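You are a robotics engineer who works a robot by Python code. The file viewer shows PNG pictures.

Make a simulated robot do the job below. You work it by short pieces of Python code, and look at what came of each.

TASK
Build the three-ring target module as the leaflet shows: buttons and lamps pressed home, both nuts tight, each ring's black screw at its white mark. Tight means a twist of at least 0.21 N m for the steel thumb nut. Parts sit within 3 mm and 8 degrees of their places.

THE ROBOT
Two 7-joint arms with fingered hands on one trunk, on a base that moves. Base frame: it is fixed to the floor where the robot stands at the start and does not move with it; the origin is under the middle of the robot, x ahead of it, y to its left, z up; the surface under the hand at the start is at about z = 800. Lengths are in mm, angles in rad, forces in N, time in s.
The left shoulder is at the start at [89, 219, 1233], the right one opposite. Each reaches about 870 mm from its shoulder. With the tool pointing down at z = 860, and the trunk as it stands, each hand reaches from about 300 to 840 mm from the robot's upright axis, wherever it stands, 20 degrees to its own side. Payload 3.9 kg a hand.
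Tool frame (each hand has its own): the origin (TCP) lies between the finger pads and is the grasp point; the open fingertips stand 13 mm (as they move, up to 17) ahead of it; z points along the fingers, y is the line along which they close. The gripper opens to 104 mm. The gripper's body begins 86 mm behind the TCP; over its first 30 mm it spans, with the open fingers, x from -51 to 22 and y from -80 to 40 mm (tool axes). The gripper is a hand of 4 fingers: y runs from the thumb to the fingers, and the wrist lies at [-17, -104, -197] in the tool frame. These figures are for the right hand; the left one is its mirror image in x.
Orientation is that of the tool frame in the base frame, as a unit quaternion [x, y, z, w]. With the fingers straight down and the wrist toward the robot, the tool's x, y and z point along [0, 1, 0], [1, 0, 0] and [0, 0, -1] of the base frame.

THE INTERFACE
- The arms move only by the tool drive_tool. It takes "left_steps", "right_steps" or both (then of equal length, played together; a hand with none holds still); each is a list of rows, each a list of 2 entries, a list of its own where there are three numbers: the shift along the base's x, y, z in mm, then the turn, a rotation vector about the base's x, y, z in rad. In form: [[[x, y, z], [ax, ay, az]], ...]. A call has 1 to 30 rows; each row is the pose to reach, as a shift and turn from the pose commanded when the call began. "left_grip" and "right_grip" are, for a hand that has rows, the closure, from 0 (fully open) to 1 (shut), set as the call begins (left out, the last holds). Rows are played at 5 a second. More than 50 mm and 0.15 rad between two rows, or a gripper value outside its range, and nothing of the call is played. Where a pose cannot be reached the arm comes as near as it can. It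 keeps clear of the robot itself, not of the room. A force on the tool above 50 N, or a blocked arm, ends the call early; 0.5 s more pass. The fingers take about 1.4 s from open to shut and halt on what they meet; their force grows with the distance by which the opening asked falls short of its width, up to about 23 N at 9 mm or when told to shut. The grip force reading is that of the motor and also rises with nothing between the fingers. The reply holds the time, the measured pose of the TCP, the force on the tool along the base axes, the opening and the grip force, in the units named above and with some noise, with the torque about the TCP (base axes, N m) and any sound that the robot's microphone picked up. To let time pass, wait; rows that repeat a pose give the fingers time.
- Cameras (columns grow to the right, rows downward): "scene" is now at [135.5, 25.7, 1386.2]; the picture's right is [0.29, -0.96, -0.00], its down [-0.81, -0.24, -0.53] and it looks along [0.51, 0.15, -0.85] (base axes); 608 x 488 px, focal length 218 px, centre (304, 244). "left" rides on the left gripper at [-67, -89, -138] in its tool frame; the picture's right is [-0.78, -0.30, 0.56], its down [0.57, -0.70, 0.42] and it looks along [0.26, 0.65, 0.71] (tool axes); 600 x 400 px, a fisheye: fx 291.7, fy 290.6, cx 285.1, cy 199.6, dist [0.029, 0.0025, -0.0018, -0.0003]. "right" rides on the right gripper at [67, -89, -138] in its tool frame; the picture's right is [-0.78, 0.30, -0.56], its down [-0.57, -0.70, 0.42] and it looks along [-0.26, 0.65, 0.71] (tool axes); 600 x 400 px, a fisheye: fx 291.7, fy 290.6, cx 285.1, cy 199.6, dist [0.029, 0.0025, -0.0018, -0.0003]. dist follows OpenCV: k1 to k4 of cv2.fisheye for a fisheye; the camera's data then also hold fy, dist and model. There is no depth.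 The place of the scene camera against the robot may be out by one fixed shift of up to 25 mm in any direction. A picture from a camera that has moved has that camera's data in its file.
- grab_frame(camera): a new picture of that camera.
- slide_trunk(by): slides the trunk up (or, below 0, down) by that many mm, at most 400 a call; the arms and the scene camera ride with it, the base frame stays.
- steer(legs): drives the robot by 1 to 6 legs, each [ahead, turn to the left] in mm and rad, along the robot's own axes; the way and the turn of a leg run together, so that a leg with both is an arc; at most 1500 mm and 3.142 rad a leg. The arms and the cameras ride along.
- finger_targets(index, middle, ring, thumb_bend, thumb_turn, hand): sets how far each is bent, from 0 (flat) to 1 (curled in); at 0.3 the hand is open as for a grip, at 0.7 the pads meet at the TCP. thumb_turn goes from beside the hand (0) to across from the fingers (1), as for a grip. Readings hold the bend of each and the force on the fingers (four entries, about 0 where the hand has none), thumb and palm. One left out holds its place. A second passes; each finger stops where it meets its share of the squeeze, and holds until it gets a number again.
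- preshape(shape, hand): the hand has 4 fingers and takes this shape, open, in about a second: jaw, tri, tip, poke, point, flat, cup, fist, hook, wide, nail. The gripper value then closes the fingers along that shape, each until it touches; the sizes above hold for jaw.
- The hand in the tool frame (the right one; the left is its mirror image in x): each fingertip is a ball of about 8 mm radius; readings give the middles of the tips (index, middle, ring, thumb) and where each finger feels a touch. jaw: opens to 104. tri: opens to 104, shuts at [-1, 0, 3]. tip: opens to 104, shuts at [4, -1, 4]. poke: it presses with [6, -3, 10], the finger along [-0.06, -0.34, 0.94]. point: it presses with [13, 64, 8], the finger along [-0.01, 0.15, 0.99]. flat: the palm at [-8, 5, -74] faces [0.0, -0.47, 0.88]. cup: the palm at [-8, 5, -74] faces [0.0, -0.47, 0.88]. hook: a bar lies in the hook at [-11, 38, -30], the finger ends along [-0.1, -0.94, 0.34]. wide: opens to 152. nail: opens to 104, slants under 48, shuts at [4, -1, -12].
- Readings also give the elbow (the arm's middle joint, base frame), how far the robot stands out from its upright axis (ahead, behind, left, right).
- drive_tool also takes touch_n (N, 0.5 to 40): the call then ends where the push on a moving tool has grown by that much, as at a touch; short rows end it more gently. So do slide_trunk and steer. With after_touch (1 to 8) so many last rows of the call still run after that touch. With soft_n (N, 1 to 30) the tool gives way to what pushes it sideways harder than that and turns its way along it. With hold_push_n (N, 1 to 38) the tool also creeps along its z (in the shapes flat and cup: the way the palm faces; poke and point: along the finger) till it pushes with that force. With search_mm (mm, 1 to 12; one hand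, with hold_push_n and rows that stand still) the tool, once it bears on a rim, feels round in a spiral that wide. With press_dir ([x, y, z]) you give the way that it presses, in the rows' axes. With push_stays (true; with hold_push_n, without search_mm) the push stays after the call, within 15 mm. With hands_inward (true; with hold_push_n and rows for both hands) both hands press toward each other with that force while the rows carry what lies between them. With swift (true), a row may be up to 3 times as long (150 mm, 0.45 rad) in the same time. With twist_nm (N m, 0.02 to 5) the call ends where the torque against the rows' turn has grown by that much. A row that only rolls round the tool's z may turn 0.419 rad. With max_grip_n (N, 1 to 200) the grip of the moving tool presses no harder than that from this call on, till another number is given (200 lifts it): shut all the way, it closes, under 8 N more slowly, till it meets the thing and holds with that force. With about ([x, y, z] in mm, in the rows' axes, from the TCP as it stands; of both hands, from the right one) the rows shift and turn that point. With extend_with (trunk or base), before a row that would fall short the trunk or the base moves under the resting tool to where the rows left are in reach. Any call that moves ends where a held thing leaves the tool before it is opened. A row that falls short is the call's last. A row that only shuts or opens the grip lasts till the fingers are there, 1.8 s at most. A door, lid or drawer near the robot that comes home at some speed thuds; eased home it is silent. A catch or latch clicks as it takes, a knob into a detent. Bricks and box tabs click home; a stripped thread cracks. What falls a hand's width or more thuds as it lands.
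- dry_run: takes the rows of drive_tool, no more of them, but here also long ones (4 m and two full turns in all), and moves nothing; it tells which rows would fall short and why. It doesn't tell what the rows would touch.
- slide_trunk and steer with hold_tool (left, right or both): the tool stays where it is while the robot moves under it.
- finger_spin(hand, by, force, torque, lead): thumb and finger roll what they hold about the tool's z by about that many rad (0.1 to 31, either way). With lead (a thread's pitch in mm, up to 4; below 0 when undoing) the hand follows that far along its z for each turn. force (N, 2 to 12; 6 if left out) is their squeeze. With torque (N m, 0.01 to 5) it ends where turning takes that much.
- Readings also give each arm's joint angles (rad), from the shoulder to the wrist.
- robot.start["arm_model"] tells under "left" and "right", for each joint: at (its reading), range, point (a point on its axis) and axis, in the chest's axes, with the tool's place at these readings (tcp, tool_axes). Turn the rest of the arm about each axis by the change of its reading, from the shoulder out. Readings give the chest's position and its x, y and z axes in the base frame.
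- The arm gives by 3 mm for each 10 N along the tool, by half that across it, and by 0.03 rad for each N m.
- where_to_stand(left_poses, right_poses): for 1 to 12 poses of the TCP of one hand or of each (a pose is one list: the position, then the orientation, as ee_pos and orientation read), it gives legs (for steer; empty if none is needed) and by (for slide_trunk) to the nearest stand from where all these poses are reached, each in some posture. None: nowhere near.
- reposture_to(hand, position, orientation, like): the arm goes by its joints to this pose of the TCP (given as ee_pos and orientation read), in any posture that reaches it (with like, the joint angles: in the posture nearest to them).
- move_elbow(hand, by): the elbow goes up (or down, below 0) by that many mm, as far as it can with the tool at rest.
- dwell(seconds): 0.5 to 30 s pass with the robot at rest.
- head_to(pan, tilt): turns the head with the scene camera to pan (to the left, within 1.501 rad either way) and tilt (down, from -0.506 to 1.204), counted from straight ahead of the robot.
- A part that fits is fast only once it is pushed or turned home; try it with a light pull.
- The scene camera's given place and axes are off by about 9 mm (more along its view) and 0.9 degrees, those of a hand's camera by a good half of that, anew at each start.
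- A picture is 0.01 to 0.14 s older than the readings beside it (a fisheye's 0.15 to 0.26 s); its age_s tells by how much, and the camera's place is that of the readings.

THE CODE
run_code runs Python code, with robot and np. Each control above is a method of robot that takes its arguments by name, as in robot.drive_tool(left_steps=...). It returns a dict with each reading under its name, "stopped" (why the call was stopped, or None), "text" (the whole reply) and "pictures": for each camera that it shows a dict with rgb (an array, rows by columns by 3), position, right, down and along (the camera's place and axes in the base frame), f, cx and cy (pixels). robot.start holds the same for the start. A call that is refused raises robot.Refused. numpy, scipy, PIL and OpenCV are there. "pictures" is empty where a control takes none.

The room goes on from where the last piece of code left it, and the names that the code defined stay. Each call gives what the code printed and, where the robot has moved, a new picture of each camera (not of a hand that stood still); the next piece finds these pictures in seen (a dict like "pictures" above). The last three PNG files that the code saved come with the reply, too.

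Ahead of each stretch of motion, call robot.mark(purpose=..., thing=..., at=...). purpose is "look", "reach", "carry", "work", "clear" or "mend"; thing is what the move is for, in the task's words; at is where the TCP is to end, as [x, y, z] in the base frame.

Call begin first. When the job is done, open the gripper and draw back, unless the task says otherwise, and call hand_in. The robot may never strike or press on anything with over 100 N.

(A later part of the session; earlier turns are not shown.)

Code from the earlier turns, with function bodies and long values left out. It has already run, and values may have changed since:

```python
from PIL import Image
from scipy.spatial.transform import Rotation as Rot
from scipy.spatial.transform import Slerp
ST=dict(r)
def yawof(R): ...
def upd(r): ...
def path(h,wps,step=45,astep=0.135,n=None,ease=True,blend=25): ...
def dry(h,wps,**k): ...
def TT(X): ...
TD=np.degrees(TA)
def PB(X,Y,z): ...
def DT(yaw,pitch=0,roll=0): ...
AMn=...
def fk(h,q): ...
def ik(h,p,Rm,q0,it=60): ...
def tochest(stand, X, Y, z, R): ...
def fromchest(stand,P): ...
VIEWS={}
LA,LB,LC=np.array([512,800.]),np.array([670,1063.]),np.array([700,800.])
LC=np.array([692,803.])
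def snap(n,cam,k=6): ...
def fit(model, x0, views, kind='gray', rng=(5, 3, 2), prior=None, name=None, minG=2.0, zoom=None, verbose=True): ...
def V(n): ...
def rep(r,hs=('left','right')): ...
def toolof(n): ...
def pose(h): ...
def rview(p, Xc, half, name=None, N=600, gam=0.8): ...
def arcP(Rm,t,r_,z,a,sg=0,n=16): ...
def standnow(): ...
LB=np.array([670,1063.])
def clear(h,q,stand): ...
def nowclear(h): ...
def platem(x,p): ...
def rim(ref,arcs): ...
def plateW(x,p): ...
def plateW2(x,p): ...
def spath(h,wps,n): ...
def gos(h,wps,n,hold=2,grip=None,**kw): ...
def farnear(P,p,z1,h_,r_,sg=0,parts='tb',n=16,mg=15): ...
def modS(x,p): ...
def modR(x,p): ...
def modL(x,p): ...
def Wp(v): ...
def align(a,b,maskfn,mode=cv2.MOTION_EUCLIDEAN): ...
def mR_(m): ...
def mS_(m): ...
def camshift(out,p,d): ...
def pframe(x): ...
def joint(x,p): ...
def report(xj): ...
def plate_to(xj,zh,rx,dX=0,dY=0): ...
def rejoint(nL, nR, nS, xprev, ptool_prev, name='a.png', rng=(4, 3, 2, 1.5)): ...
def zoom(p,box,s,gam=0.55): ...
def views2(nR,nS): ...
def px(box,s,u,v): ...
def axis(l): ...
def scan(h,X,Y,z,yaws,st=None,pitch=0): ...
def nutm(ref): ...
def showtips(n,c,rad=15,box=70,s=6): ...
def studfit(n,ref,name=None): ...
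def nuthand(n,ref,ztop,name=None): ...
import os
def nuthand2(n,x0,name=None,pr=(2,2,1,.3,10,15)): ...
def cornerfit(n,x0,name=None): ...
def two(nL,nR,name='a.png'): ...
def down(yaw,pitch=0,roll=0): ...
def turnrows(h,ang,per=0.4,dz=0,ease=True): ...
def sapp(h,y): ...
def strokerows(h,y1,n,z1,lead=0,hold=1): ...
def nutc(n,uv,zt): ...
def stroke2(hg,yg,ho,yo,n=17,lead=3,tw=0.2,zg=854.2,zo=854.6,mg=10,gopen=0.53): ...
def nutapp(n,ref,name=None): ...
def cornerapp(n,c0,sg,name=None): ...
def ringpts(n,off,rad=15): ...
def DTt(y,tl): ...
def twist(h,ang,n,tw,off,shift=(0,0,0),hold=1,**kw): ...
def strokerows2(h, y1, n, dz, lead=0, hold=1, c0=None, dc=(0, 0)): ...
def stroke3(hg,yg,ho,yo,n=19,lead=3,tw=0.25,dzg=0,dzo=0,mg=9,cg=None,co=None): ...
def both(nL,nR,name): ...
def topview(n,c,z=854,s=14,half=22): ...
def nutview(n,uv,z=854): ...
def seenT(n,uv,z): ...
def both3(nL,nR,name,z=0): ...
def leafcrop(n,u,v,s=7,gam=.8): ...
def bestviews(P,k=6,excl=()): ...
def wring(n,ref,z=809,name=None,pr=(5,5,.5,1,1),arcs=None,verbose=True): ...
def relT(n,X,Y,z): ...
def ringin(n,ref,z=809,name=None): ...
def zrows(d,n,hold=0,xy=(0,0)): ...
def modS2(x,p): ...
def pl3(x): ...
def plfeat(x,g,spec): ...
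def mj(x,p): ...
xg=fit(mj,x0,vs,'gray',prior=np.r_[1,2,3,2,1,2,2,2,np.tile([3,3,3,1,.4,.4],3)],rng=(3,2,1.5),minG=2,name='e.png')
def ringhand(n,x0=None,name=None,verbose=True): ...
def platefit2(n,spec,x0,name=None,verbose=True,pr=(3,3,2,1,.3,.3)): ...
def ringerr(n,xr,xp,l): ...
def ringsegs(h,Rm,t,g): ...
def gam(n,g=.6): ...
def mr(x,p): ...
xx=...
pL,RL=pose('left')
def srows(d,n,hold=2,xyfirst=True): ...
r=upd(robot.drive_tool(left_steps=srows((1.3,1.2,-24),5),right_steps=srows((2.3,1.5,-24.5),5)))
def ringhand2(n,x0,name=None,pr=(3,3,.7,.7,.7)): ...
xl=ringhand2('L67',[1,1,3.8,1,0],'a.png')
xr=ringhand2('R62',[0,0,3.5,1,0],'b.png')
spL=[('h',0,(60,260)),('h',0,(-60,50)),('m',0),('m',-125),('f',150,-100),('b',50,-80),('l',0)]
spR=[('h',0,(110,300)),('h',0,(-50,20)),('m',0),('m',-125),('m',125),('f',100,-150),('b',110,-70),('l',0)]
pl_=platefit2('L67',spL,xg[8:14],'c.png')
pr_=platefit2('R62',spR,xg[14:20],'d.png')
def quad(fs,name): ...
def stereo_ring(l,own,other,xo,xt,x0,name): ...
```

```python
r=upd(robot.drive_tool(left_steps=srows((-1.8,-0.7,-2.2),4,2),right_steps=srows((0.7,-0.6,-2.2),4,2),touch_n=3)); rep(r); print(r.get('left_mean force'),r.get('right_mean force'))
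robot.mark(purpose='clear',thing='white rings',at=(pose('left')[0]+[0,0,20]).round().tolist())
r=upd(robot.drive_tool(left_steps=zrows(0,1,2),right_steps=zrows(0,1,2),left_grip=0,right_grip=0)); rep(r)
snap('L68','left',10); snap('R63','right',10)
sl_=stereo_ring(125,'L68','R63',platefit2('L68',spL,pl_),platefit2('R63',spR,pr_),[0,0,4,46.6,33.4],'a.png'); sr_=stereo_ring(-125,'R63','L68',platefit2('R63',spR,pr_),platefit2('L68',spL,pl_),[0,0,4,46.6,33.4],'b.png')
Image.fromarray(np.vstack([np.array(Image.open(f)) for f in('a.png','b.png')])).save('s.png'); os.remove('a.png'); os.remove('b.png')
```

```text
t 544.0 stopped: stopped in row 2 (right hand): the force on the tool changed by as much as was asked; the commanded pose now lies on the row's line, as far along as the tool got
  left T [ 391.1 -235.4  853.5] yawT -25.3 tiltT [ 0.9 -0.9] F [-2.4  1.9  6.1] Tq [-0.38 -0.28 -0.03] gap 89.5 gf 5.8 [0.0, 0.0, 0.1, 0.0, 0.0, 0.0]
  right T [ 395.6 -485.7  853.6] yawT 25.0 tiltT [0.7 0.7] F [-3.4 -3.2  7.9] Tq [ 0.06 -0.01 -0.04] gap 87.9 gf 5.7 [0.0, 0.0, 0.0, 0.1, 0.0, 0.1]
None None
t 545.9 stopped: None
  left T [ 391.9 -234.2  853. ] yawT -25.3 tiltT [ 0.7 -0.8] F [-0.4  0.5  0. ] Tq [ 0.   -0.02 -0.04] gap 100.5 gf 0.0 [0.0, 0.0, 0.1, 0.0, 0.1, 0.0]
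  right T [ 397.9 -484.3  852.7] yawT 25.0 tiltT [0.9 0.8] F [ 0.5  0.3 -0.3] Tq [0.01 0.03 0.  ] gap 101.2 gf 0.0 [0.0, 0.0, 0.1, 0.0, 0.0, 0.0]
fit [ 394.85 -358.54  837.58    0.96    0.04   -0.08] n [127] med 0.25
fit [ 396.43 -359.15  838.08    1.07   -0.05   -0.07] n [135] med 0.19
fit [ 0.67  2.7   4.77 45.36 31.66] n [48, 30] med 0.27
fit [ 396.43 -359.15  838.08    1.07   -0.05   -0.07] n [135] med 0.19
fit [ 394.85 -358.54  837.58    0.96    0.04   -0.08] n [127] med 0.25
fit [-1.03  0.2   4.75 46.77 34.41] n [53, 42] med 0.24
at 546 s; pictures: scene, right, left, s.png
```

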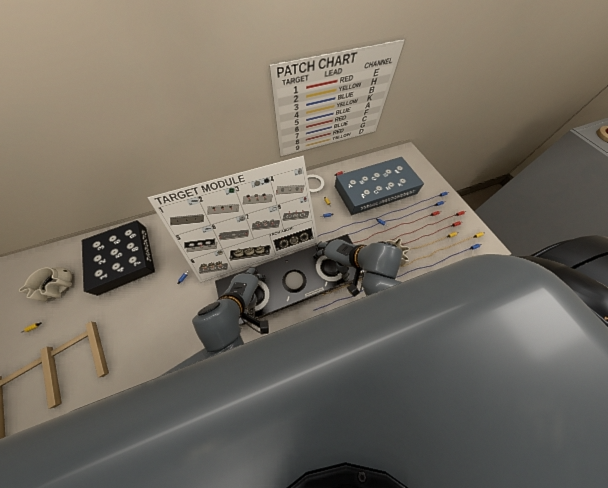

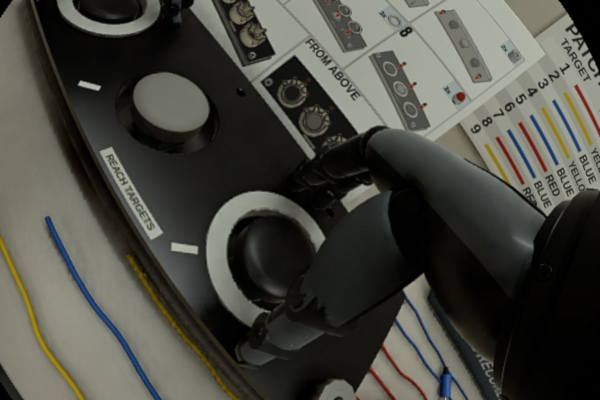

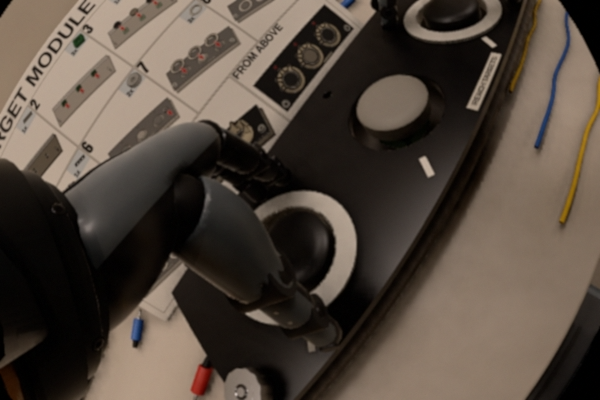

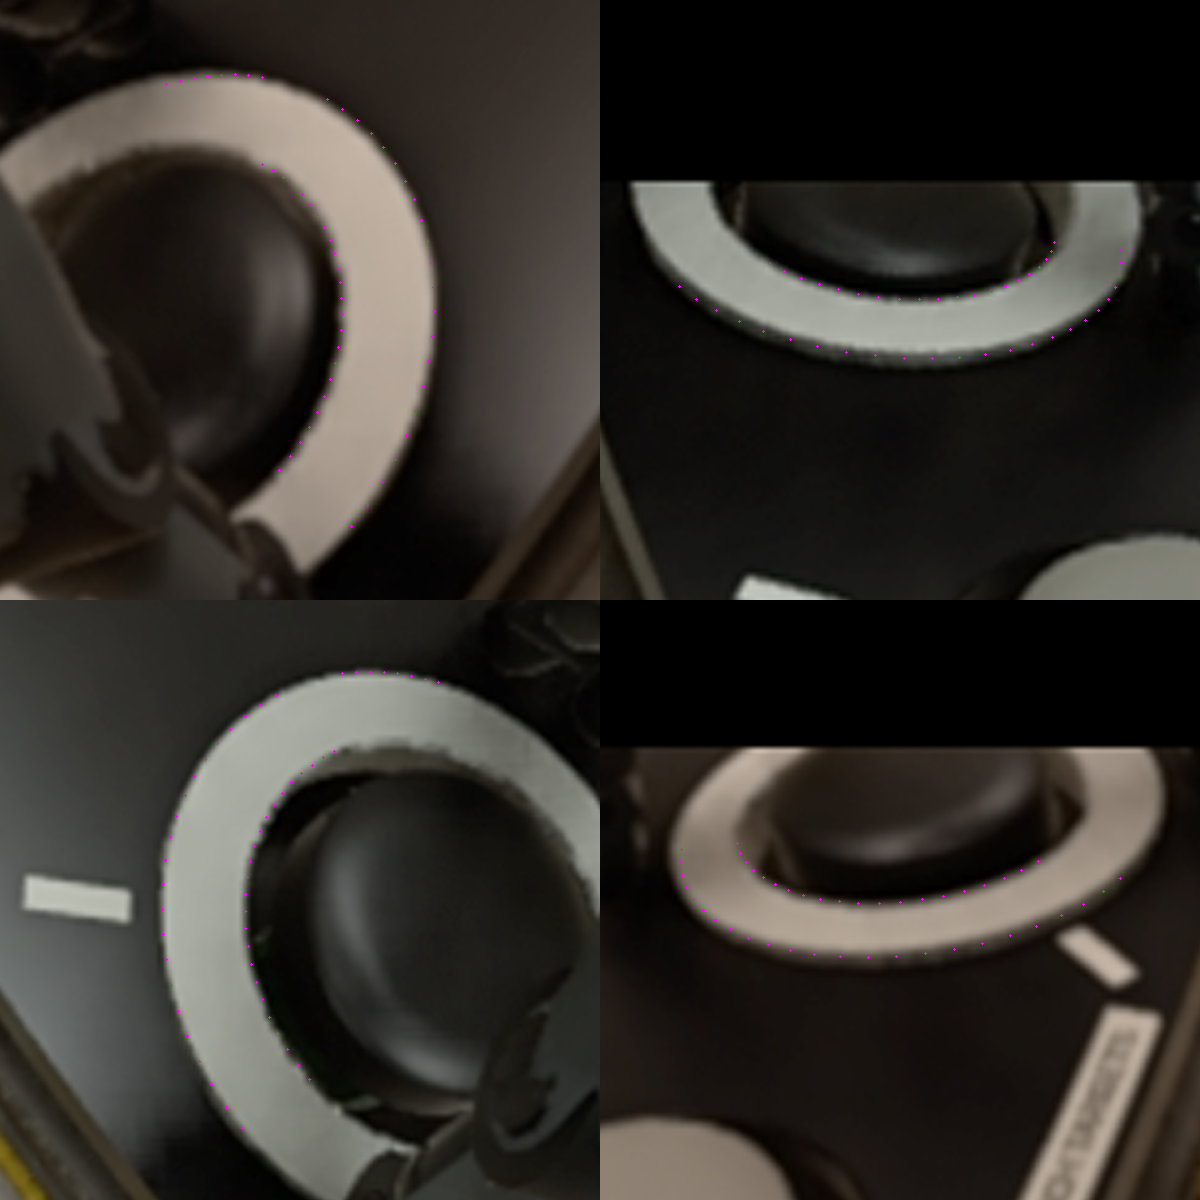

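```python
pl_=platefit2('L68',spL,pl_,verbose=False); pr_=platefit2('R63',spR,pr_,verbose=False)
def stereo_ring2(l,own,other,xo,xt,x0,name):
    def m(x,p):
        n=p['name']; xp=xo if n==own else xt; Rm,t=pl3(xp); c=t+Rm.apply([x[0],l+x[1],x[2]]); Rr_=Rm*Rot.from_rotvec(np.radians([x[3],x[4],0])); ro,ri=47,33.9
        if n==own:
            yw=yawof(toolof(n)[1])-TD; A=(yw-160,yw+40) if VIEWS[n]['cam']=='left' else (yw-40,yw+160); B=(yw-160,yw-50) if VIEWS[n]['cam']=='left' else (yw+50,yw+160)
            return [arcP(Rr_,c,ro,0,A,-1,36),arcP(Rr_,c,ri,0,B,1,20)]
        a=-90 if l>0 else 90
        return [arcP(Rr_,c,ro,0,(a-100,a+100),-1,30),arcP(Rr_,c,ri,0,(a-60,a+60),1,20)]
    return fit(m,x0,[gam(own,1),gam(other,1)],'gray',prior=[3,3,3,3,3],rng=(4,3,2,1.5),minG=3,name=name)
a=stereo_ring2(125,'L68','R63',pl_,pr_,[0,0,4,0,0],'a.png'); b=stereo_ring2(-125,'R63','L68',pr_,pl_,[0,0,4,0,0],'b.png')
Image.fromarray(np.vstack([np.array(Image.open(f)) for f in('a.png','b.png')])).save('t.png'); os.remove('a.png'); os.remove('b.png')
```

```text
fit [ 1.51  4.57  9.03  7.06 -3.36] n [51, 44] med 0.16
fit [-0.5   0.15  3.72 -0.23 -0.3 ] n [56, 50] med 0.19
at 546 s; pictures: t.png
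```

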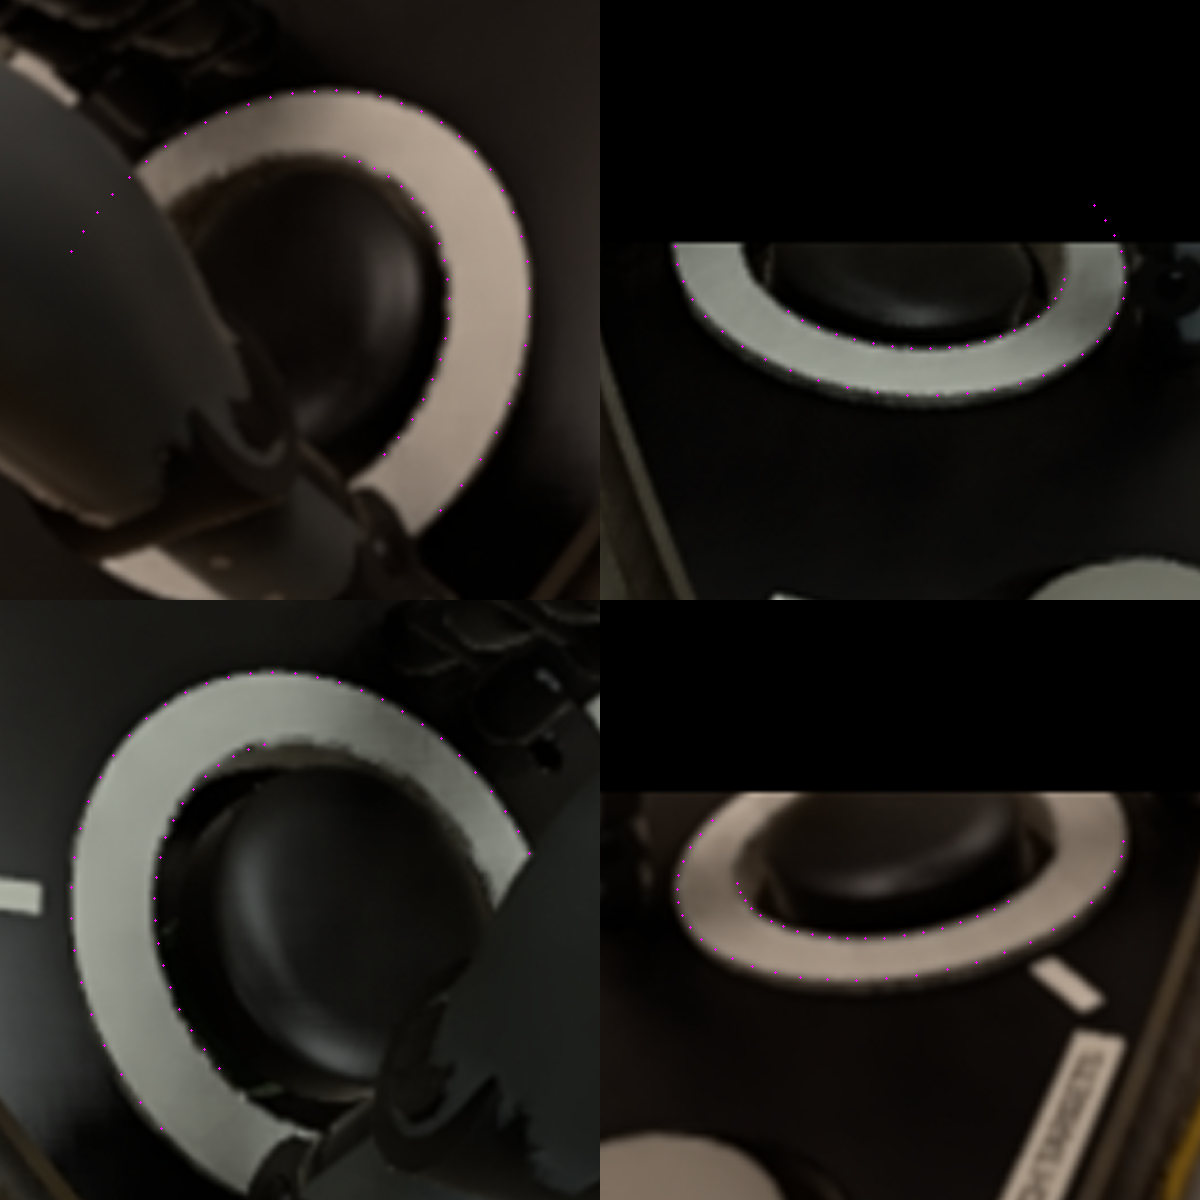

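```python
Rm,t=pl3(pl_); holeL=relT('L68',*TT(t+Rm.apply([0,125,0]))); print(TT(holeL),ST['left_fingertips'])
u=PB(0.35,0.94,0); wl=[]
for y,k in((-50,1.5),(-80,3),(-110,3)):
    Rl=DT(y); c=holeL+u*k; c[2]=855.0; wl.append((c,Rl))
c=holeL-u*6.5; c[2]=855.0
robot.mark(purpose='mend',thing='left white ring',at=c.round().tolist())
L_=path('left',wl,n=13); last=L_[-1]; d=c-wl[-1][0]
L_+=[[(np.array(last[0])+d*k).round(2).tolist(),last[1]] for k in(.2,.45,.7,.9,1,1,1)]
R__=path('right',[(pose('right')[0]+[0,0,25],DTt(25,1)),(PB(430,-560,905),DT(60))],n=13); R__+=[R__[-1]]*7
print(robot.dry_run(left_steps=L_,right_steps=R__)['text'][:60])
r=upd(robot.drive_tool(left_steps=L_,right_steps=R__)); rep(r)
snap('L69','left',10); snap('R64','right',10)
Image.fromarray(np.hstack([rview(V('L69'),holeL,70,gam=.6),rview(V('R64'),holeL,70,gam=.6)])).save('u.png')
```

```text
[ 393.1 -233.7  837.8] [[-13.1, 56.6, 2.4], [10.1, 59.2, 3.5], [29.5, -6.8, -53.8], [0.1, -59.2, 0.3]]
every row is in reach
left fingertips at the last pose, as n
t 549.9 stopped: None
  left T [ 391.8 -239.7  855.6] yawT -109.8 tiltT [-0. -0.] F [ 0.6 -0.4  0.6] Tq [ 0.01 -0.01  0.02] gap 100.5 gf 0.0 [0.0, 0.1, 0.0, 0.0, 0.1, 0.0]
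  right T [ 429.6 -559.6  903.3] yawT 60.0 tiltT [ 0.1 -0.3] F [-0.2  0.4 -0.3] Tq [0.01 0.01 0.02] gap 101.1 gf 0.1 [0.0, 0.0, 0.1, 0.0, 0.0, 0.0]
at 550 s; pictures: scene, right, left, u.png
```

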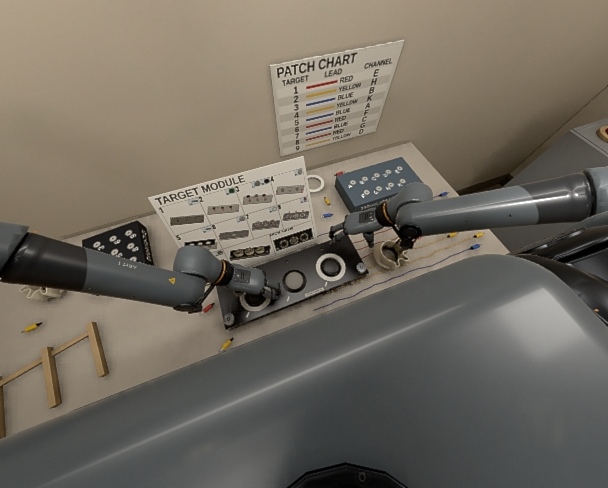

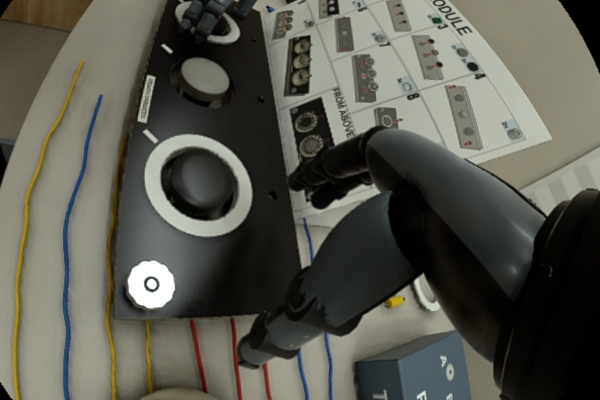

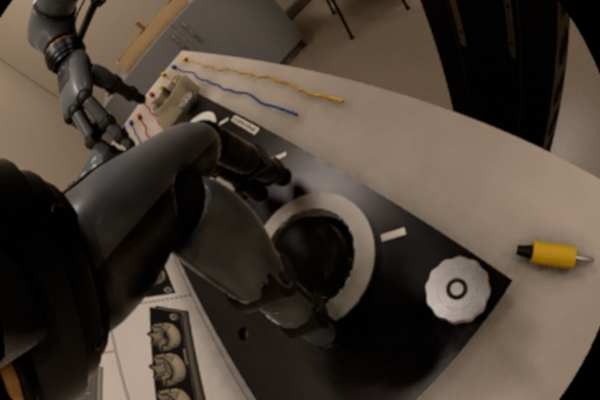

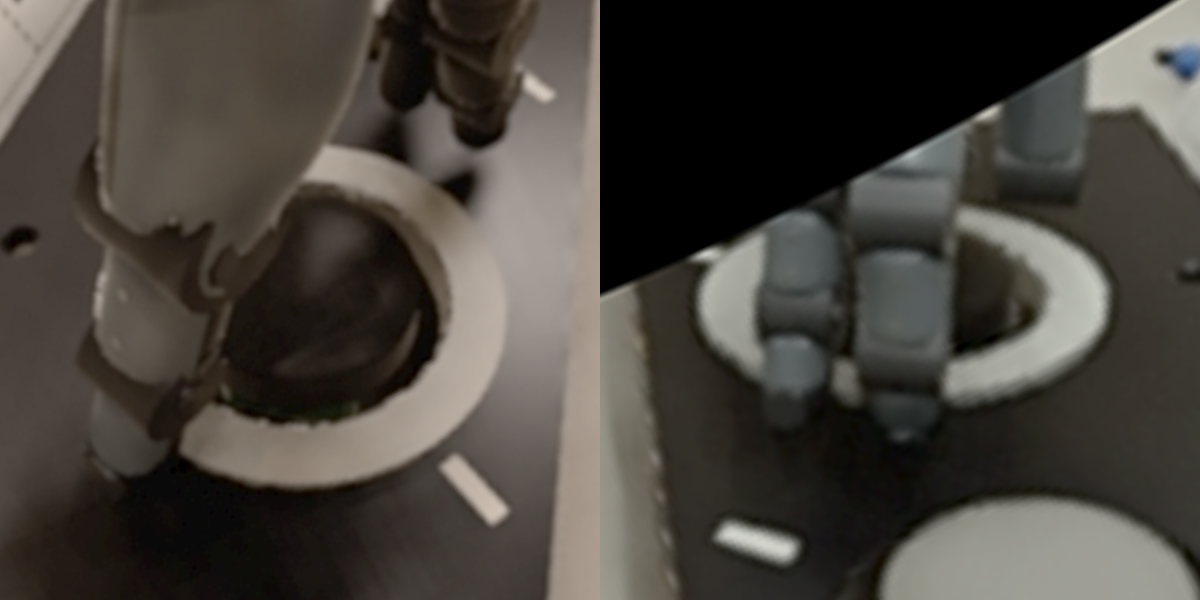

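```python
sp=[('m',125),('f',215,60),('l',125),('m',0)]
pp=platefit2('L69',sp,pl_,'a.png',pr=(3,3,1,.3,.2,.2))
def ringon(n,xp,l,arcs,name=None):
    def m(x,p):
        Rm,t=pl3(xp); c=t+Rm.apply([x[0],l+x[1],x[2]]); Rr_=Rm*Rot.from_rotvec(np.radians([x[3],x[4],0]))
        return [arcP(Rr_,c,47,0,arcs[0],-1,36),arcP(Rr_,c,33.9,0,arcs[1],1,20)]
    return fit(m,[0,0,3.7,0,0],[gam(n,1)],'gray',prior=[3,3,2,3,3],rng=(4,3,2,1.5),minG=3,name=name)
ringon('L69',pp,125,((85,285),(90,200)),'b.png'); quad(['a.png','b.png'],'v.png')
nowclear('left'); nowclear('right')
def simst(h,st,q,pts,step=35):
    out=[]; P0,R0_=pts[0]
    for P1,R1_ in pts[1:]:
        n=max(1,int(max(np.linalg.norm(np.array(P1)-P0)/step,(R1_*R0_.inv()).magnitude()/.15))); sl=Slerp([0,1],Rot.concatenate([R0_,R1_])); worst=[]
        for k in np.arange(1,n+1)/n:
            p_,Rm=tochest(st,*(np.array(P0)*(1-k)+np.array(P1)*k),sl(k)); q,ok=ik(h,p_,Rm,q); worst.append((clear(h,q,st)[0][::-1],ok))
        print(' ',np.round(P1),all(w[1] for w in worst),q.round(2),'elbow',fromchest(st,fk(h,q)[2][3]).round(),'worst',min(w[0] for w in worst),'end',clear(h,q,st)[:2]); P0,R0_=np.array(P1),R1_
    return q
st=standnow(); deep=(st[0]+125,st[1],st[2],st[3]); print(deep)
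print('left'); q=simst('left',st,np.array(ST['left_joint angles']),[(TT(pose('left')[0]),pose('left')[1]),((400,-220,900),DT(-100)),((450,30,920),DT(-80))])
q=simst('left',deep,q,[((575,30,920),DT(-80)),((690,35,920),DT(-80)),((785,10,915),DT(-80)),((803,-120,885),DT(-80)),((805,-286,870),DT(-80)),((805,-286,830),DT(-80)),((805,-286,870),DT(-80)),((803,-120,885),DT(-80)),((785,10,915),DT(-80)),((690,35,920),DT(-80)),((480,20,910),DT(-80)),((450,-120,895),DT(-80)),((465,-235,870),DT(-80))])
print('right'); q=simst('right',st,np.array(ST['right_joint angles']),[(TT(pose('right')[0]),pose('right')[1]),((450,-630,915),DT(55))])
q=simst('right',deep,q,[((575,-630,915),DT(55)),((700,-610,905),DT(50)),((775,-569,865),DT(45)),((775,-569,812),DT(45)),((775,-569,880),DT(45)),((700,-610,895),DT(50)),((520,-600,895),DT(70)),((420,-520,890),DT(80)),((394,-360,880),DT(80)),((394,-360,852),DT(80))])
```

```text
fit [ 394.81 -359.63  837.99    0.71   -0.41   -0.1 ] n [92] med 0.11
fit [-0.47 -0.55  2.03 -0.96  0.37] n [51] med 0.1
left [1.484, 0.824, -2.384, 2.103, 0.963, 0.019, -0.119] elbow [ 424.8   52.4 1344.6] [('ringf/L', 111), ('thumb/L', 113), ('mid/L', 117)]
right [0.129, 1.637, -0.974, 2.313, 1.178, -0.295, -0.29] elbow [ 171.9 -816.  1329.5] [('mid/L', 104), ('ringf/L', 108), ('palm/L', 126)]
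(np.float64(200.13262781215178), np.float64(-302.6749877972091), np.float64(-0.31227562801596065), 1331.4)
left
  [ 400 -220  900] True [ 1.46  1.08 -2.3   2.26  0.95 -0.1  -0.08] elbow [ 386.  105. 1363.] worst (122, 'ringf/L') end [('ringf/L', 122), ('mid/L', 129)]
  [450  30 920] False [ 1.19  1.69 -1.88  2.01  2.45 -0.57 -1.61] elbow [ 237.  194. 1390.] worst (95, 'ringf/L') end [('ringf/L', 116), ('mid/L', 116)]
  [690  35 920] True [ 1.2   1.4  -1.76  1.59  2.55 -0.74 -1.61] elbow [ 435.  168. 1358.] worst (47, 'mid/L') end [('thumb/B0', 56), ('mid/L', 57)]
  [785  10 915] True [ 1.2   1.09 -1.67  1.16  2.56 -0.89 -1.59] elbow [ 500.  116. 1318.] worst (28, 'fore2/W') end [('fore2/W', 28), ('ringf/W', 29)]
  [ 803 -120  885] True [ 1.26  0.86 -1.74  1.18  2.5  -0.69 -1.39] elbow [ 538.   62. 1301.] worst (11, 'ringf/W') end [('ringf/W', 11), ('palm/W', 15)]
  [ 805 -286  870] True [ 1.35  0.5  -1.84  1.09  2.44 -0.51 -1.11] elbow [ 572.  -38. 1289.] worst (9, 'ringf/W') end [('ringf/W', 9), ('palm/W', 13)]
  [ 805 -286  830] True [ 1.24  0.41 -1.77  0.92  2.42 -0.55 -1.19] elbow [ 564.  -54. 1251.] worst (9, 'ringf/W') end [('ringf/W', 9), ('palm/W', 13)]
  [ 805 -286  870] True [ 1.35  0.5  -1.84  1.1   2.44 -0.51 -1.11] elbow [ 572.  -37. 1289.] worst (9, 'ringf/W') end [('ringf/W', 9), ('palm/W', 13)]
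  [ 803 -120  885] True [ 1.25  0.86 -1.73  1.18  2.49 -0.69 -1.39] elbow [ 538.   62. 1300.] worst (9, 'ringf/W') end [('ringf/W', 11), ('palm/W', 15)]
  [785  10 915] True [ 1.19  1.09 -1.66  1.16  2.55 -0.89 -1.59] elbow [ 499.  117. 1317.] worst (17, 'ringf/W') end [('fore2/W', 29), ('ringf/W', 29)]
  [690  35 920] True [ 1.19  1.41 -1.75  1.59  2.54 -0.74 -1.61] elbow [ 434.  168. 1357.] worst (56, 'thumb/B0') end [('thumb/B0', 56), ('mid/L', 57)]
  [480  20 910] True [ 1.12  1.87 -1.98  2.25  2.35 -0.43 -1.67] elbow [ 310.  199. 1406.] worst (43, 'mid/L') end [('mid/L', 84), ('ringf/L', 87)]
  [ 450 -120  895] True [ 0.62  1.64 -1.8   2.46  0.49 -0.19  0.02] elbow [ 334.  205. 1339.] worst (62, 'ringf/L') end [('ringf/L', 71), ('mid/L', 77)]
  [ 465 -235  870] True [ 0.5   1.2  -1.61  2.33  0.31 -0.5   0.26] elbow [ 378.  170. 1224.] worst (45, 'ringf/L') end [('ringf/L', 45), ('mid/L', 52)]
right
  [ 450 -630  915] True [ 0.23  1.76 -0.97  2.2   1.83 -0.28 -0.78] elbow [ 176. -813. 1366.] worst (107, 'ringf/B1') end [('ringf/B1', 107), ('mid/B1', 111)]
  [ 700 -610  905] True [ 0.45  1.4  -0.98  1.88  1.57 -0.49 -0.49] elbow [ 359. -800. 1281.] worst (35, 'thumb/B1') end [('thumb/B1', 35), ('mid/B1', 51)]
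  [ 775 -569  865] True [ 0.59  1.09 -1.06  1.58  1.38 -0.53 -0.32] elbow [ 415. -756. 1221.] worst (37, 'thumb/B1') end [('ringf/W', 39), ('mid/W', 42)]
  [ 775 -569  812] True [ 0.58  0.97 -1.09  1.42  1.43 -0.47 -0.45] elbow [ 424. -735. 1194.] worst (38, 'palm/B1') end [('palm/B1', 38), ('thumb/B1', 39)]
  [ 775 -569  880] True [ 0.6   1.12 -1.06  1.63  1.38 -0.54 -0.29] elbow [ 414. -761. 1230.] worst (39, 'ringf/W') end [('ringf/W', 39), ('mid/W', 42)]
  [ 700 -610  895] True [ 0.46  1.38 -1.    1.86  1.57 -0.48 -0.5 ] elbow [ 361. -798. 1276.] worst (27, 'thumb/B1') end [('thumb/B1', 27), ('mid/B1', 45)]
  [ 520 -600  895] True [ 0.16  1.73 -0.97  2.26  1.9  -0.35 -1.09] elbow [ 297. -814. 1358.] worst (28, 'thumb/B1') end [('mid/L', 59), ('thumb/B1', 65)]
  [ 420 -520  890] True [ 0.57  1.74 -1.84  2.46  0.51 -0.1  -0.11] elbow [ 307. -813. 1360.] worst (61, 'mid/L') end [('ringf/L', 94), ('mid/L', 100)]
  [ 394 -360  880] True [ 0.3   1.2  -1.63  2.43  0.04 -0.6   0.33] elbow [ 331. -782. 1207.] worst (98, 'ringf/L') end [('ringf/L', 111), ('mid/L', 118)]
  [ 394 -360  852] True [ 0.27  1.15 -1.62  2.33  0.02 -0.55  0.33] elbow [ 328. -775. 1193.] worst (97, 'ringf/L') end [('ringf/L', 97), ('mid/L', 104)]
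at 550 s; pictures: v.png
```

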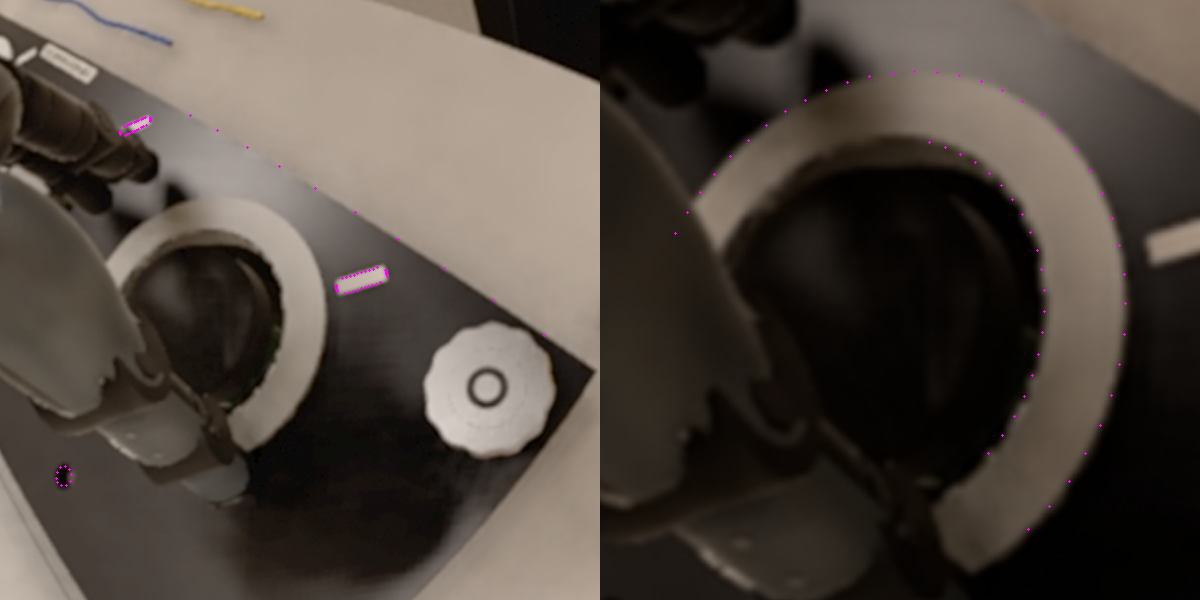

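```python
import inspect
from PIL import Image
p=snap('S24','scene',6)
Image.fromarray(p['rgb'].astype(np.uint8)).resize((1216,976),Image.LANCZOS).save('/tmp/s24.png')
```

```text
at 550 s; pictures: s24.png
```

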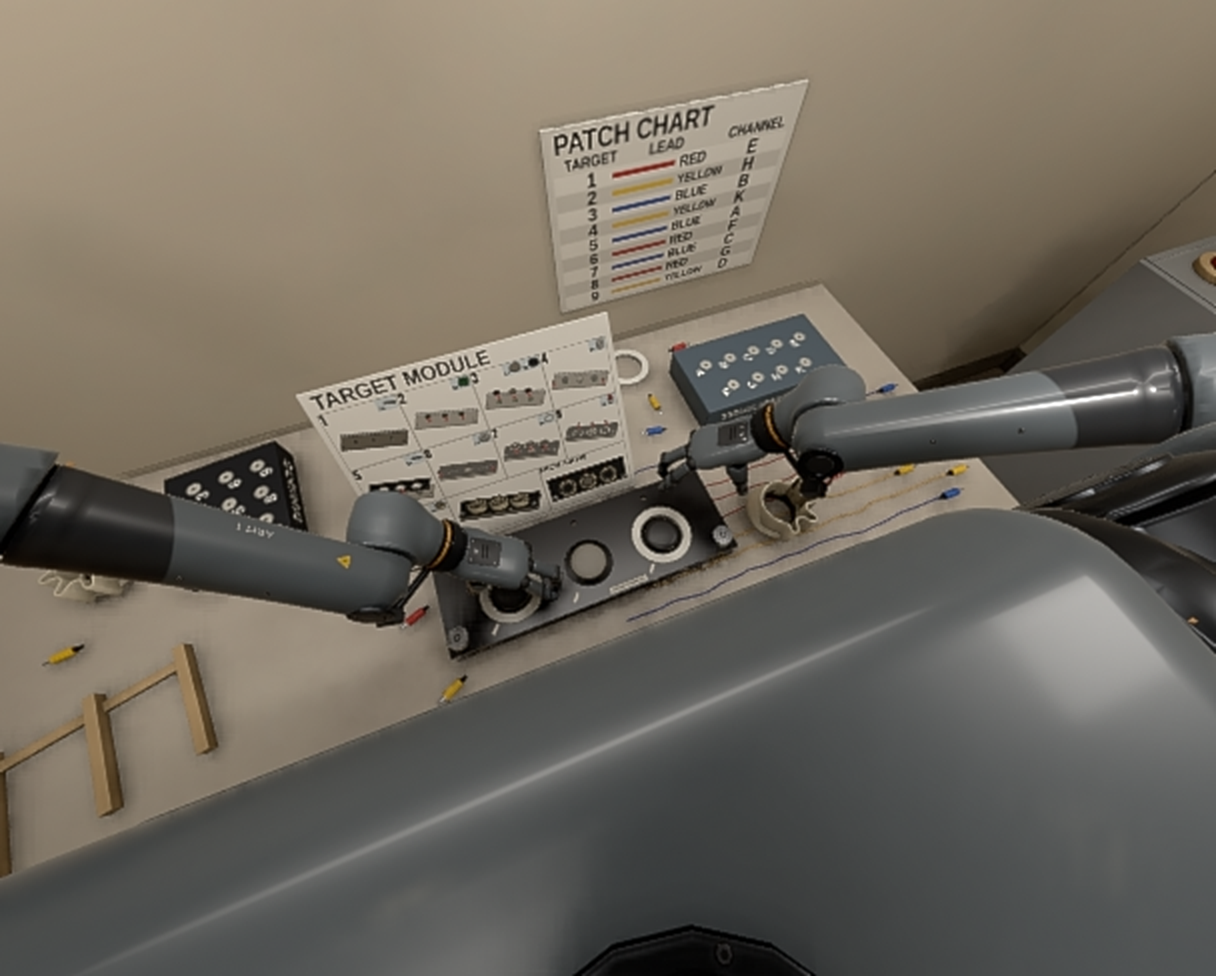

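```python
print(LA,LB,LC)
qL=np.array(ST['left_joint angles']); qR=np.array(ST['right_joint angles'])
st=standnow(); print(st)
wl=[(PB(392,-240,890),DT(-110)),(PB(400,-200,905),DT(-100)),(PB(450,30,920),DT(-80))]
dry('left',wl)
wr=[(PB(450,-630,915),DT(55))]
dry('right',wr)
q=simst('left',st,qL,[((392,-240,856),DT(-110)),((392,-240,890),DT(-110)),((400,-200,905),DT(-100)),((425,-85,912),DT(-90)),((450,30,920),DT(-80))])
for y in (-80,-70,-60,-45):
    scan('left',450,30,920,[y]); scan('left',450,30,920,[y],st=deep)
```

```text
[512. 800.] [ 670. 1063.] [692. 803.]
(np.float64(75.1326278121518), np.float64(-302.6749877972091), np.float64(-0.31227562801596065), 1331.4)
left 9 rows: every row is in reach
left fingertips at the last pose, as now bent (base frame): [[438.0, 94.0, 917.0], [460.0, 103.0, 917.0], [448.0, 170.0, 975.0], [398.0, 205.0, 919.0]]
right 3 rows: every row is in reach
right fingertips at the last pose, as now bent (base frame): [[612.0, -425.0, 913.0], [635.0, -431.0, 912.0], [630.0, -501.0, 970.0], [584.0, -541.0, 915.0]]
  [ 392 -240  890] True [ 1.61  0.85 -2.44  2.19  0.99  0.04 -0.09] elbow [ 424.   45. 1381.] worst (128, 'ringf/L') end [('ringf/L', 128), ('thumb/L', 130)]
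  [ 400 -200  905] True [ 1.56  1.09 -2.41  2.28  0.97 -0.03 -0.11] elbow [ 384.  104. 1384.] worst (125, 'ringf/L') end [('ringf/L', 125), ('mid/L', 131)]
  [425 -85 912] False [ 1.36  1.5  -2.08  2.24  2.08 -0.35 -1.25] elbow [ 290.  176. 1385.] worst (103, 'ringf/L') end [('ringf/L', 103), ('mid/L', 110)]
  [450  30 920] True [ 1.2   1.69 -1.89  2.01  2.45 -0.56 -1.62] elbow [ 237.  194. 1391.] worst (97, 'ringf/L') end [('ringf/L', 116), ('mid/L', 116)]
left -80 margin 0.76 [ 0.19  1.62 -0.98  1.75 -0.71  0.73  1.27] elbow [ 186.  208. 1327.] n 16
left -80 margin 0.38 [ 0.88  1.95 -2.09  2.13 -0.31  0.47  0.69] elbow [ 280.  199. 1412.] n 29
left -70 margin 0.69 [ 0.19  1.68 -1.05  1.83 -0.59  0.57  1.29] elbow [ 181.  209. 1343.] n 15
left -70 margin 0.31 [ 0.96  1.99 -2.23  2.2  -0.11  0.36  0.58] elbow [ 269.  197. 1418.] n 23
left -60 margin 0.60 [ 0.18  1.73 -1.1   1.91 -0.46  0.4   1.3 ] elbow [ 176.  208. 1356.] n 15
left -60 margin 0.21 [ 0.97  2.03 -2.28  2.31  0.24  0.23  0.34] elbow [ 259.  194. 1423.] n 21
left -45 margin 0.52 [-0.13  1.74 -0.82  1.99 -0.43  0.19  1.46] elbow [ 158.  209. 1356.] n 29
left -45 no
at 550 s; pictures: scene
```

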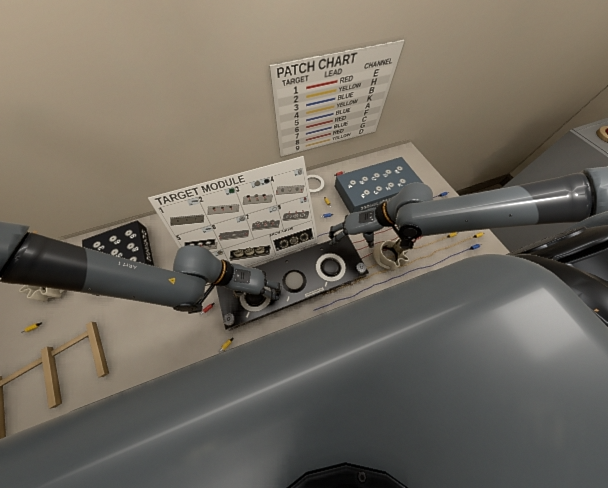

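```python
q=simst('left',st,qL,[((392,-240,856),DT(-110)),((392,-240,890),DT(-110)),((400,-200,905),DT(-110)),((425,-85,912),DT(-112)),((470,30,920),DT(-105))])
print('deep')
q=simst('left',deep,q,[((595,30,920),DT(-105)),((690,35,920),DT(-90)),((785,10,915),DT(-80)),((800,-120,885),DT(-75)),((805,-286,870),DT(-72)),((805,-286,832),DT(-72))])
print('back')
q=simst('left',deep,q,[((805,-286,832),DT(-72)),((805,-286,870),DT(-72)),((800,-120,885),DT(-75)),((785,10,915),DT(-80)),((690,35,920),DT(-90)),((480,20,910),DT(-95)),((450,-120,895),DT(-95)),((465,-235,870),DT(-95))])
print('right')
q=simst('right',st,qR,[((430,-560,903),DT(60)),((450,-630,915),DT(55))])
q=simst('right',deep,q,[((575,-630,915),DT(55)),((700,-610,905),DT(50)),((775,-569,865),DT(45)),((775,-569,811),DT(45))])
```

```text
[ 392 -240  890] True [ 1.61  0.85 -2.44  2.19  0.99  0.04 -0.09] elbow [ 424.   45. 1381.] worst (128, 'ringf/L') end [('ringf/L', 128), ('thumb/L', 130)]
  [ 400 -200  905] False [ 1.73  0.92 -2.52  2.28  1.33  0.05 -0.45] elbow [ 413.   55. 1413.] worst (131, 'ringf/L') end [('ringf/L', 131), ('thumb/L', 133)]
  [425 -85 912] True [ 1.25  1.43 -1.88  2.14  2.15 -0.67 -1.57] elbow [ 305.  170. 1366.] worst (112, 'ringf/L') end [('ringf/L', 112), ('thumb/L', 112)]
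  [470  30 920] True [ 1.17  1.54 -1.78  1.84  2.41 -0.88 -1.86] elbow [ 277.  183. 1370.] worst (91, 'ringf/L') end [('ringf/L', 99), ('mid/L', 108)]
deep
  [690  35 920] True [ 1.18  1.36 -1.71  1.52  2.52 -0.88 -1.73] elbow [ 445.  162. 1348.] worst (44, 'mid/L') end [('mid/L', 52), ('thumb/B0', 56)]
  [785  10 915] True [ 1.19  1.09 -1.66  1.16  2.55 -0.89 -1.59] elbow [ 499.  117. 1316.] worst (29, 'fore2/W') end [('fore2/W', 29), ('ringf/W', 29)]
  [ 800 -120  885] True [ 1.27  0.89 -1.77  1.26  2.49 -0.59 -1.29] elbow [ 535.   69. 1308.] worst (13, 'ringf/W') end [('ringf/W', 13), ('palm/W', 18)]
  [ 805 -286  870] True [ 1.42  0.51 -1.95  1.19  2.45 -0.35 -0.93] elbow [ 575.  -38. 1305.] worst (7, 'ringf/W') end [('ringf/W', 7), ('palm/W', 13)]
  [ 805 -286  832] True [ 1.3   0.44 -1.88  1.04  2.42 -0.38 -0.99] elbow [ 568.  -48. 1267.] worst (7, 'ringf/W') end [('ringf/W', 7), ('cam/L', 10)]
back
  [ 805 -286  870] True [ 1.41  0.51 -1.94  1.19  2.44 -0.35 -0.92] elbow [ 575.  -37. 1305.] worst (7, 'ringf/W') end [('ringf/W', 7), ('palm/W', 13)]
  [ 800 -120  885] True [ 1.26  0.89 -1.76  1.27  2.47 -0.59 -1.28] elbow [ 534.   70. 1307.] worst (9, 'ringf/W') end [('ringf/W', 13), ('palm/W', 18)]
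  [785  10 915] True [ 1.17  1.09 -1.63  1.17  2.53 -0.9  -1.58] elbow [ 497.  118. 1314.] worst (18, 'ringf/W') end [('ringf/W', 29), ('fore2/W', 29)]
  [690  35 920] True [ 1.16  1.36 -1.69  1.53  2.5  -0.88 -1.72] elbow [ 443.  164. 1346.] worst (52, 'mid/L') end [('mid/L', 52), ('thumb/B0', 56)]
  [480  20 910] True [ 1.07  1.81 -1.89  2.21  2.3  -0.6  -1.79] elbow [ 325.  200. 1398.] worst (40, 'mid/L') end [('ringf/L', 83), ('mid/L', 89)]
  [ 450 -120  895] True [ 1.19  1.54 -2.25  2.46  1.11 -0.19 -0.61] elbow [ 392.  188. 1365.] worst (66, 'ringf/L') end [('ringf/L', 75), ('mid/L', 81)]
  [ 465 -235  870] True [ 0.82  1.18 -1.84  2.32  0.62 -0.41 -0.04] elbow [ 432.  156. 1257.] worst (49, 'ringf/L') end [('ringf/L', 49), ('mid/L', 56)]
right
  [ 450 -630  915] True [ 0.23  1.76 -0.97  2.2   1.83 -0.28 -0.78] elbow [ 176. -813. 1366.] worst (107, 'ringf/B1') end [('ringf/B1', 107), ('mid/B1', 111)]
  [ 700 -610  905] True [ 0.45  1.4  -0.98  1.88  1.57 -0.49 -0.49] elbow [ 358. -800. 1281.] worst (35, 'thumb/B1') end [('thumb/B1', 35), ('mid/B1', 51)]
  [ 775 -569  865] True [ 0.59  1.09 -1.06  1.58  1.38 -0.53 -0.32] elbow [ 415. -756. 1221.] worst (37, 'thumb/B1') end [('ringf/W', 39), ('mid/W', 42)]
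  [ 775 -569  811] True [ 0.58  0.96 -1.09  1.41  1.43 -0.47 -0.45] elbow [ 424. -734. 1193.] worst (38, 'palm/B1') end [('palm/B1', 38), ('thumb/B1', 39)]
at 550 s; pictures: none, as the robot has not moved
```

```python
print(AMn['left']['rg'].round(2).tolist())
for h,Y,q0,yaws in (('left',-286,[1.3,0.44,-1.88,1.04,2.42,-0.38,-0.99],(-110,-100,-90,-80,-70)),('right',-370,[0.58,0.96,-1.09,1.41,1.43,-0.47,-0.45],(110,100,90,80,70)),('right',-329,[0.58,0.96,-1.09,1.41,1.43,-0.47,-0.45],(110,100,90,80,70)),('right',-286,[0.58,0.96,-1.09,1.41,1.43,-0.47,-0.45],(110,100,90,80,70))):
    for y in yaws:
        out=[]
        for rl in (0,5,10):
            p_,Rm=tochest(deep,805,Y,832,DT(y,0,rl)); q,ok=ik(h,p_,Rm,q0,200); out.append((rl,ok,clear(h,q,deep)[:2]))
        print(h,Y,y,out,q.round(2))
```

```text
[[-1.15, 2.97], [-0.4, 2.57], [-2.57, 2.57], [0.03, 2.51], [-2.86, 2.86], [-2.01, 2.01], [-3.0, 3.0]]
left -286 -110 [(0, False, [('wr/W', -12), ('wr2/W', -8)]), (5, True, [('fore2/W', -12), ('wr/W', -11)]), (10, True, [('wr/W', 4), ('wr2/W', 8)])] [ 1.14  0.34 -1.49  0.75  2.23 -0.88 -1.75]
left -286 -100 [(0, True, [('fore2/W', -11), ('wr/W', -11)]), (5, True, [('wr/W', 5), ('wr2/W', 9)]), (10, True, [('wr/W', 22), ('wr2/W', 23)])] [ 1.17  0.43 -1.61  0.94  2.26 -0.67 -1.54]
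left -286 -90 [(0, True, [('wr/W', 6), ('wr2/W', 10)]), (5, True, [('ringf/W', 17), ('palm/W', 20)]), (10, True, [('cam/L', 11), ('ringf/W', 20)])] [ 1.24  0.48 -1.76  1.07  2.3  -0.45 -1.32]
left -286 -80 [(0, True, [('ringf/W', 9), ('palm/W', 13)]), (5, True, [('cam/L', 8), ('ringf/W', 14)]), (10, True, [('cam/L', -3), ('brk/L', 6)])] [ 1.35  0.47 -1.96  1.18  2.35 -0.22 -1.08]
left -286 -70 [(0, True, [('ringf/W', 7), ('cam/L', 8)]), (5, True, [('cam/L', -4), ('brk/L', 6)]), (10, True, [('cam/L', -16), ('brk/L', -5)])] [ 1.49  0.38 -2.22  1.24  2.44  0.   -0.8 ]
right -370 110 [(0, False, [('fore2/W', -23), ('wr/W', -17)]), (5, False, [('fore2/W', -21), ('wr/W', -15)]), (10, False, [('fore2/W', -20), ('wr/W', -14)])] [ 1.15  0.01 -0.87  0.08  1.64 -1.41 -1.8 ]
right -370 100 [(0, True, [('wr/W', -11), ('fore2/W', -7)]), (5, False, [('fore2/W', -23), ('wr/W', -17)]), (10, False, [('wr/W', -7), ('wr2/W', -3)])] [ 0.91  0.29 -0.88  0.73  1.59 -1.29 -1.38]
right -370 90 [(0, True, [('wr/W', 6), ('fore2/L', 6)]), (5, True, [('wr/W', -10), ('fore2/W', -7)]), (10, False, [('fore2/W', -23), ('wr/W', -17)])] [ 1.08  0.09 -0.78  0.21  1.62 -1.23 -1.52]
right -370 80 [(0, True, [('fore2/L', -4), ('ringf/W', 9)]), (5, True, [('ringf/W', 2), ('fore2/L', 5)]), (10, True, [('wr/W', -8), ('fore2/W', -6)])] [ 0.99  0.32 -1.08  0.64  1.86 -1.04 -1.2 ]
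right -370 70 [(0, True, [('fore2/L', -19), ('ringf/W', 7)]), (5, True, [('fore2/L', -8), ('ringf/W', 1)]), (10, True, [('ringf/W', -4), ('palm/W', 1)])] [ 0.91  0.45 -1.11  0.9   1.77 -0.87 -0.92]
right -329 110 [(0, False, [('fore2/W', -14), ('wr/W', -11)]), (5, False, [('fore2/W', -11), ('wr/W', -6)]), (10, False, [('fore2/W', -11), ('wr/W', -7)])] [ 1.16 -0.04 -0.89  0.1   1.64 -1.37 -1.74]
right -329 100 [(0, True, [('wr/W', -11), ('fore2/W', -7)]), (5, False, [('fore2/W', -14), ('wr/W', -8)]), (10, False, [('wr/W', 1), ('fore2/L', 1)])] [ 0.9   0.26 -0.89  0.8   1.56 -1.23 -1.3 ]
right -329 90 [(0, True, [('wr/W', 6), ('fore2/L', 6)]), (5, True, [('wr/W', -10), ('fore2/W', -7)]), (10, False, [('fore2/W', -14), ('wr/W', -10)])] [ 1.08  0.04 -0.82  0.25  1.64 -1.19 -1.44]
right -329 80 [(0, True, [('fore2/L', -6), ('ringf/W', 9)]), (5, True, [('ringf/W', 2), ('fore2/L', 3)]), (10, True, [('wr/W', -8), ('fore2/W', -5)])] [ 1.03  0.21 -1.08  0.54  1.84 -1.02 -1.19]
right -329 70 [(0, True, [('fore2/L', -20), ('ringf/W', 7)]), (5, True, [('fore2/L', -10), ('ringf/W', 1)]), (10, True, [('ringf/W', -4), ('fore2/L', -1)])] [ 0.93  0.36 -1.1   0.86  1.71 -0.86 -0.86]
right -286 110 [(0, False, [('fore2/W', 0), ('wr/W', 3)]), (5, False, [('wr/W', -3), ('fore2/W', 0)]), (10, False, [('fore2/L', 3), ('wr/W', 9)])] [ 0.93  0.2  -0.95  0.81  1.55 -1.27 -1.36]
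right -286 100 [(0, False, [('wr/W', -4), ('fore2/W', -3)]), (5, False, [('wr/W', 0), ('wr2/W', 4)]), (10, False, [('fore2/L', 0), ('wr/W', 10)])] [ 0.91  0.21 -0.93  0.81  1.54 -1.18 -1.24]
right -286 90 [(0, True, [('wr/W', 6), ('fore2/L', 7)]), (5, False, [('wr/W', -4), ('fore2/W', -3)]), (10, False, [('fore2/L', -2), ('wr/W', 8)])] [ 0.92  0.2  -0.93  0.76  1.55 -1.09 -1.13]
right -286 80 [(0, True, [('fore2/L', -6), ('ringf/W', 9)]), (5, True, [('ringf/W', 3), ('fore2/L', 3)]), (10, False, [('wr/W', -4), ('fore2/W', -2)])] [ 1.05  0.03 -0.84  0.36  1.59 -1.04 -1.2 ]
right -286 70 [(0, True, [('fore2/L', -18), ('ringf/W', 7)]), (5, True, [('fore2/L', -9), ('ringf/W', 1)]), (10, True, [('ringf/W', -3), ('fore2/L', -1)])] [ 0.96  0.25 -1.11  0.77  1.68 -0.84 -0.83]
at 550 s; pictures: none, as the robot has not moved
```

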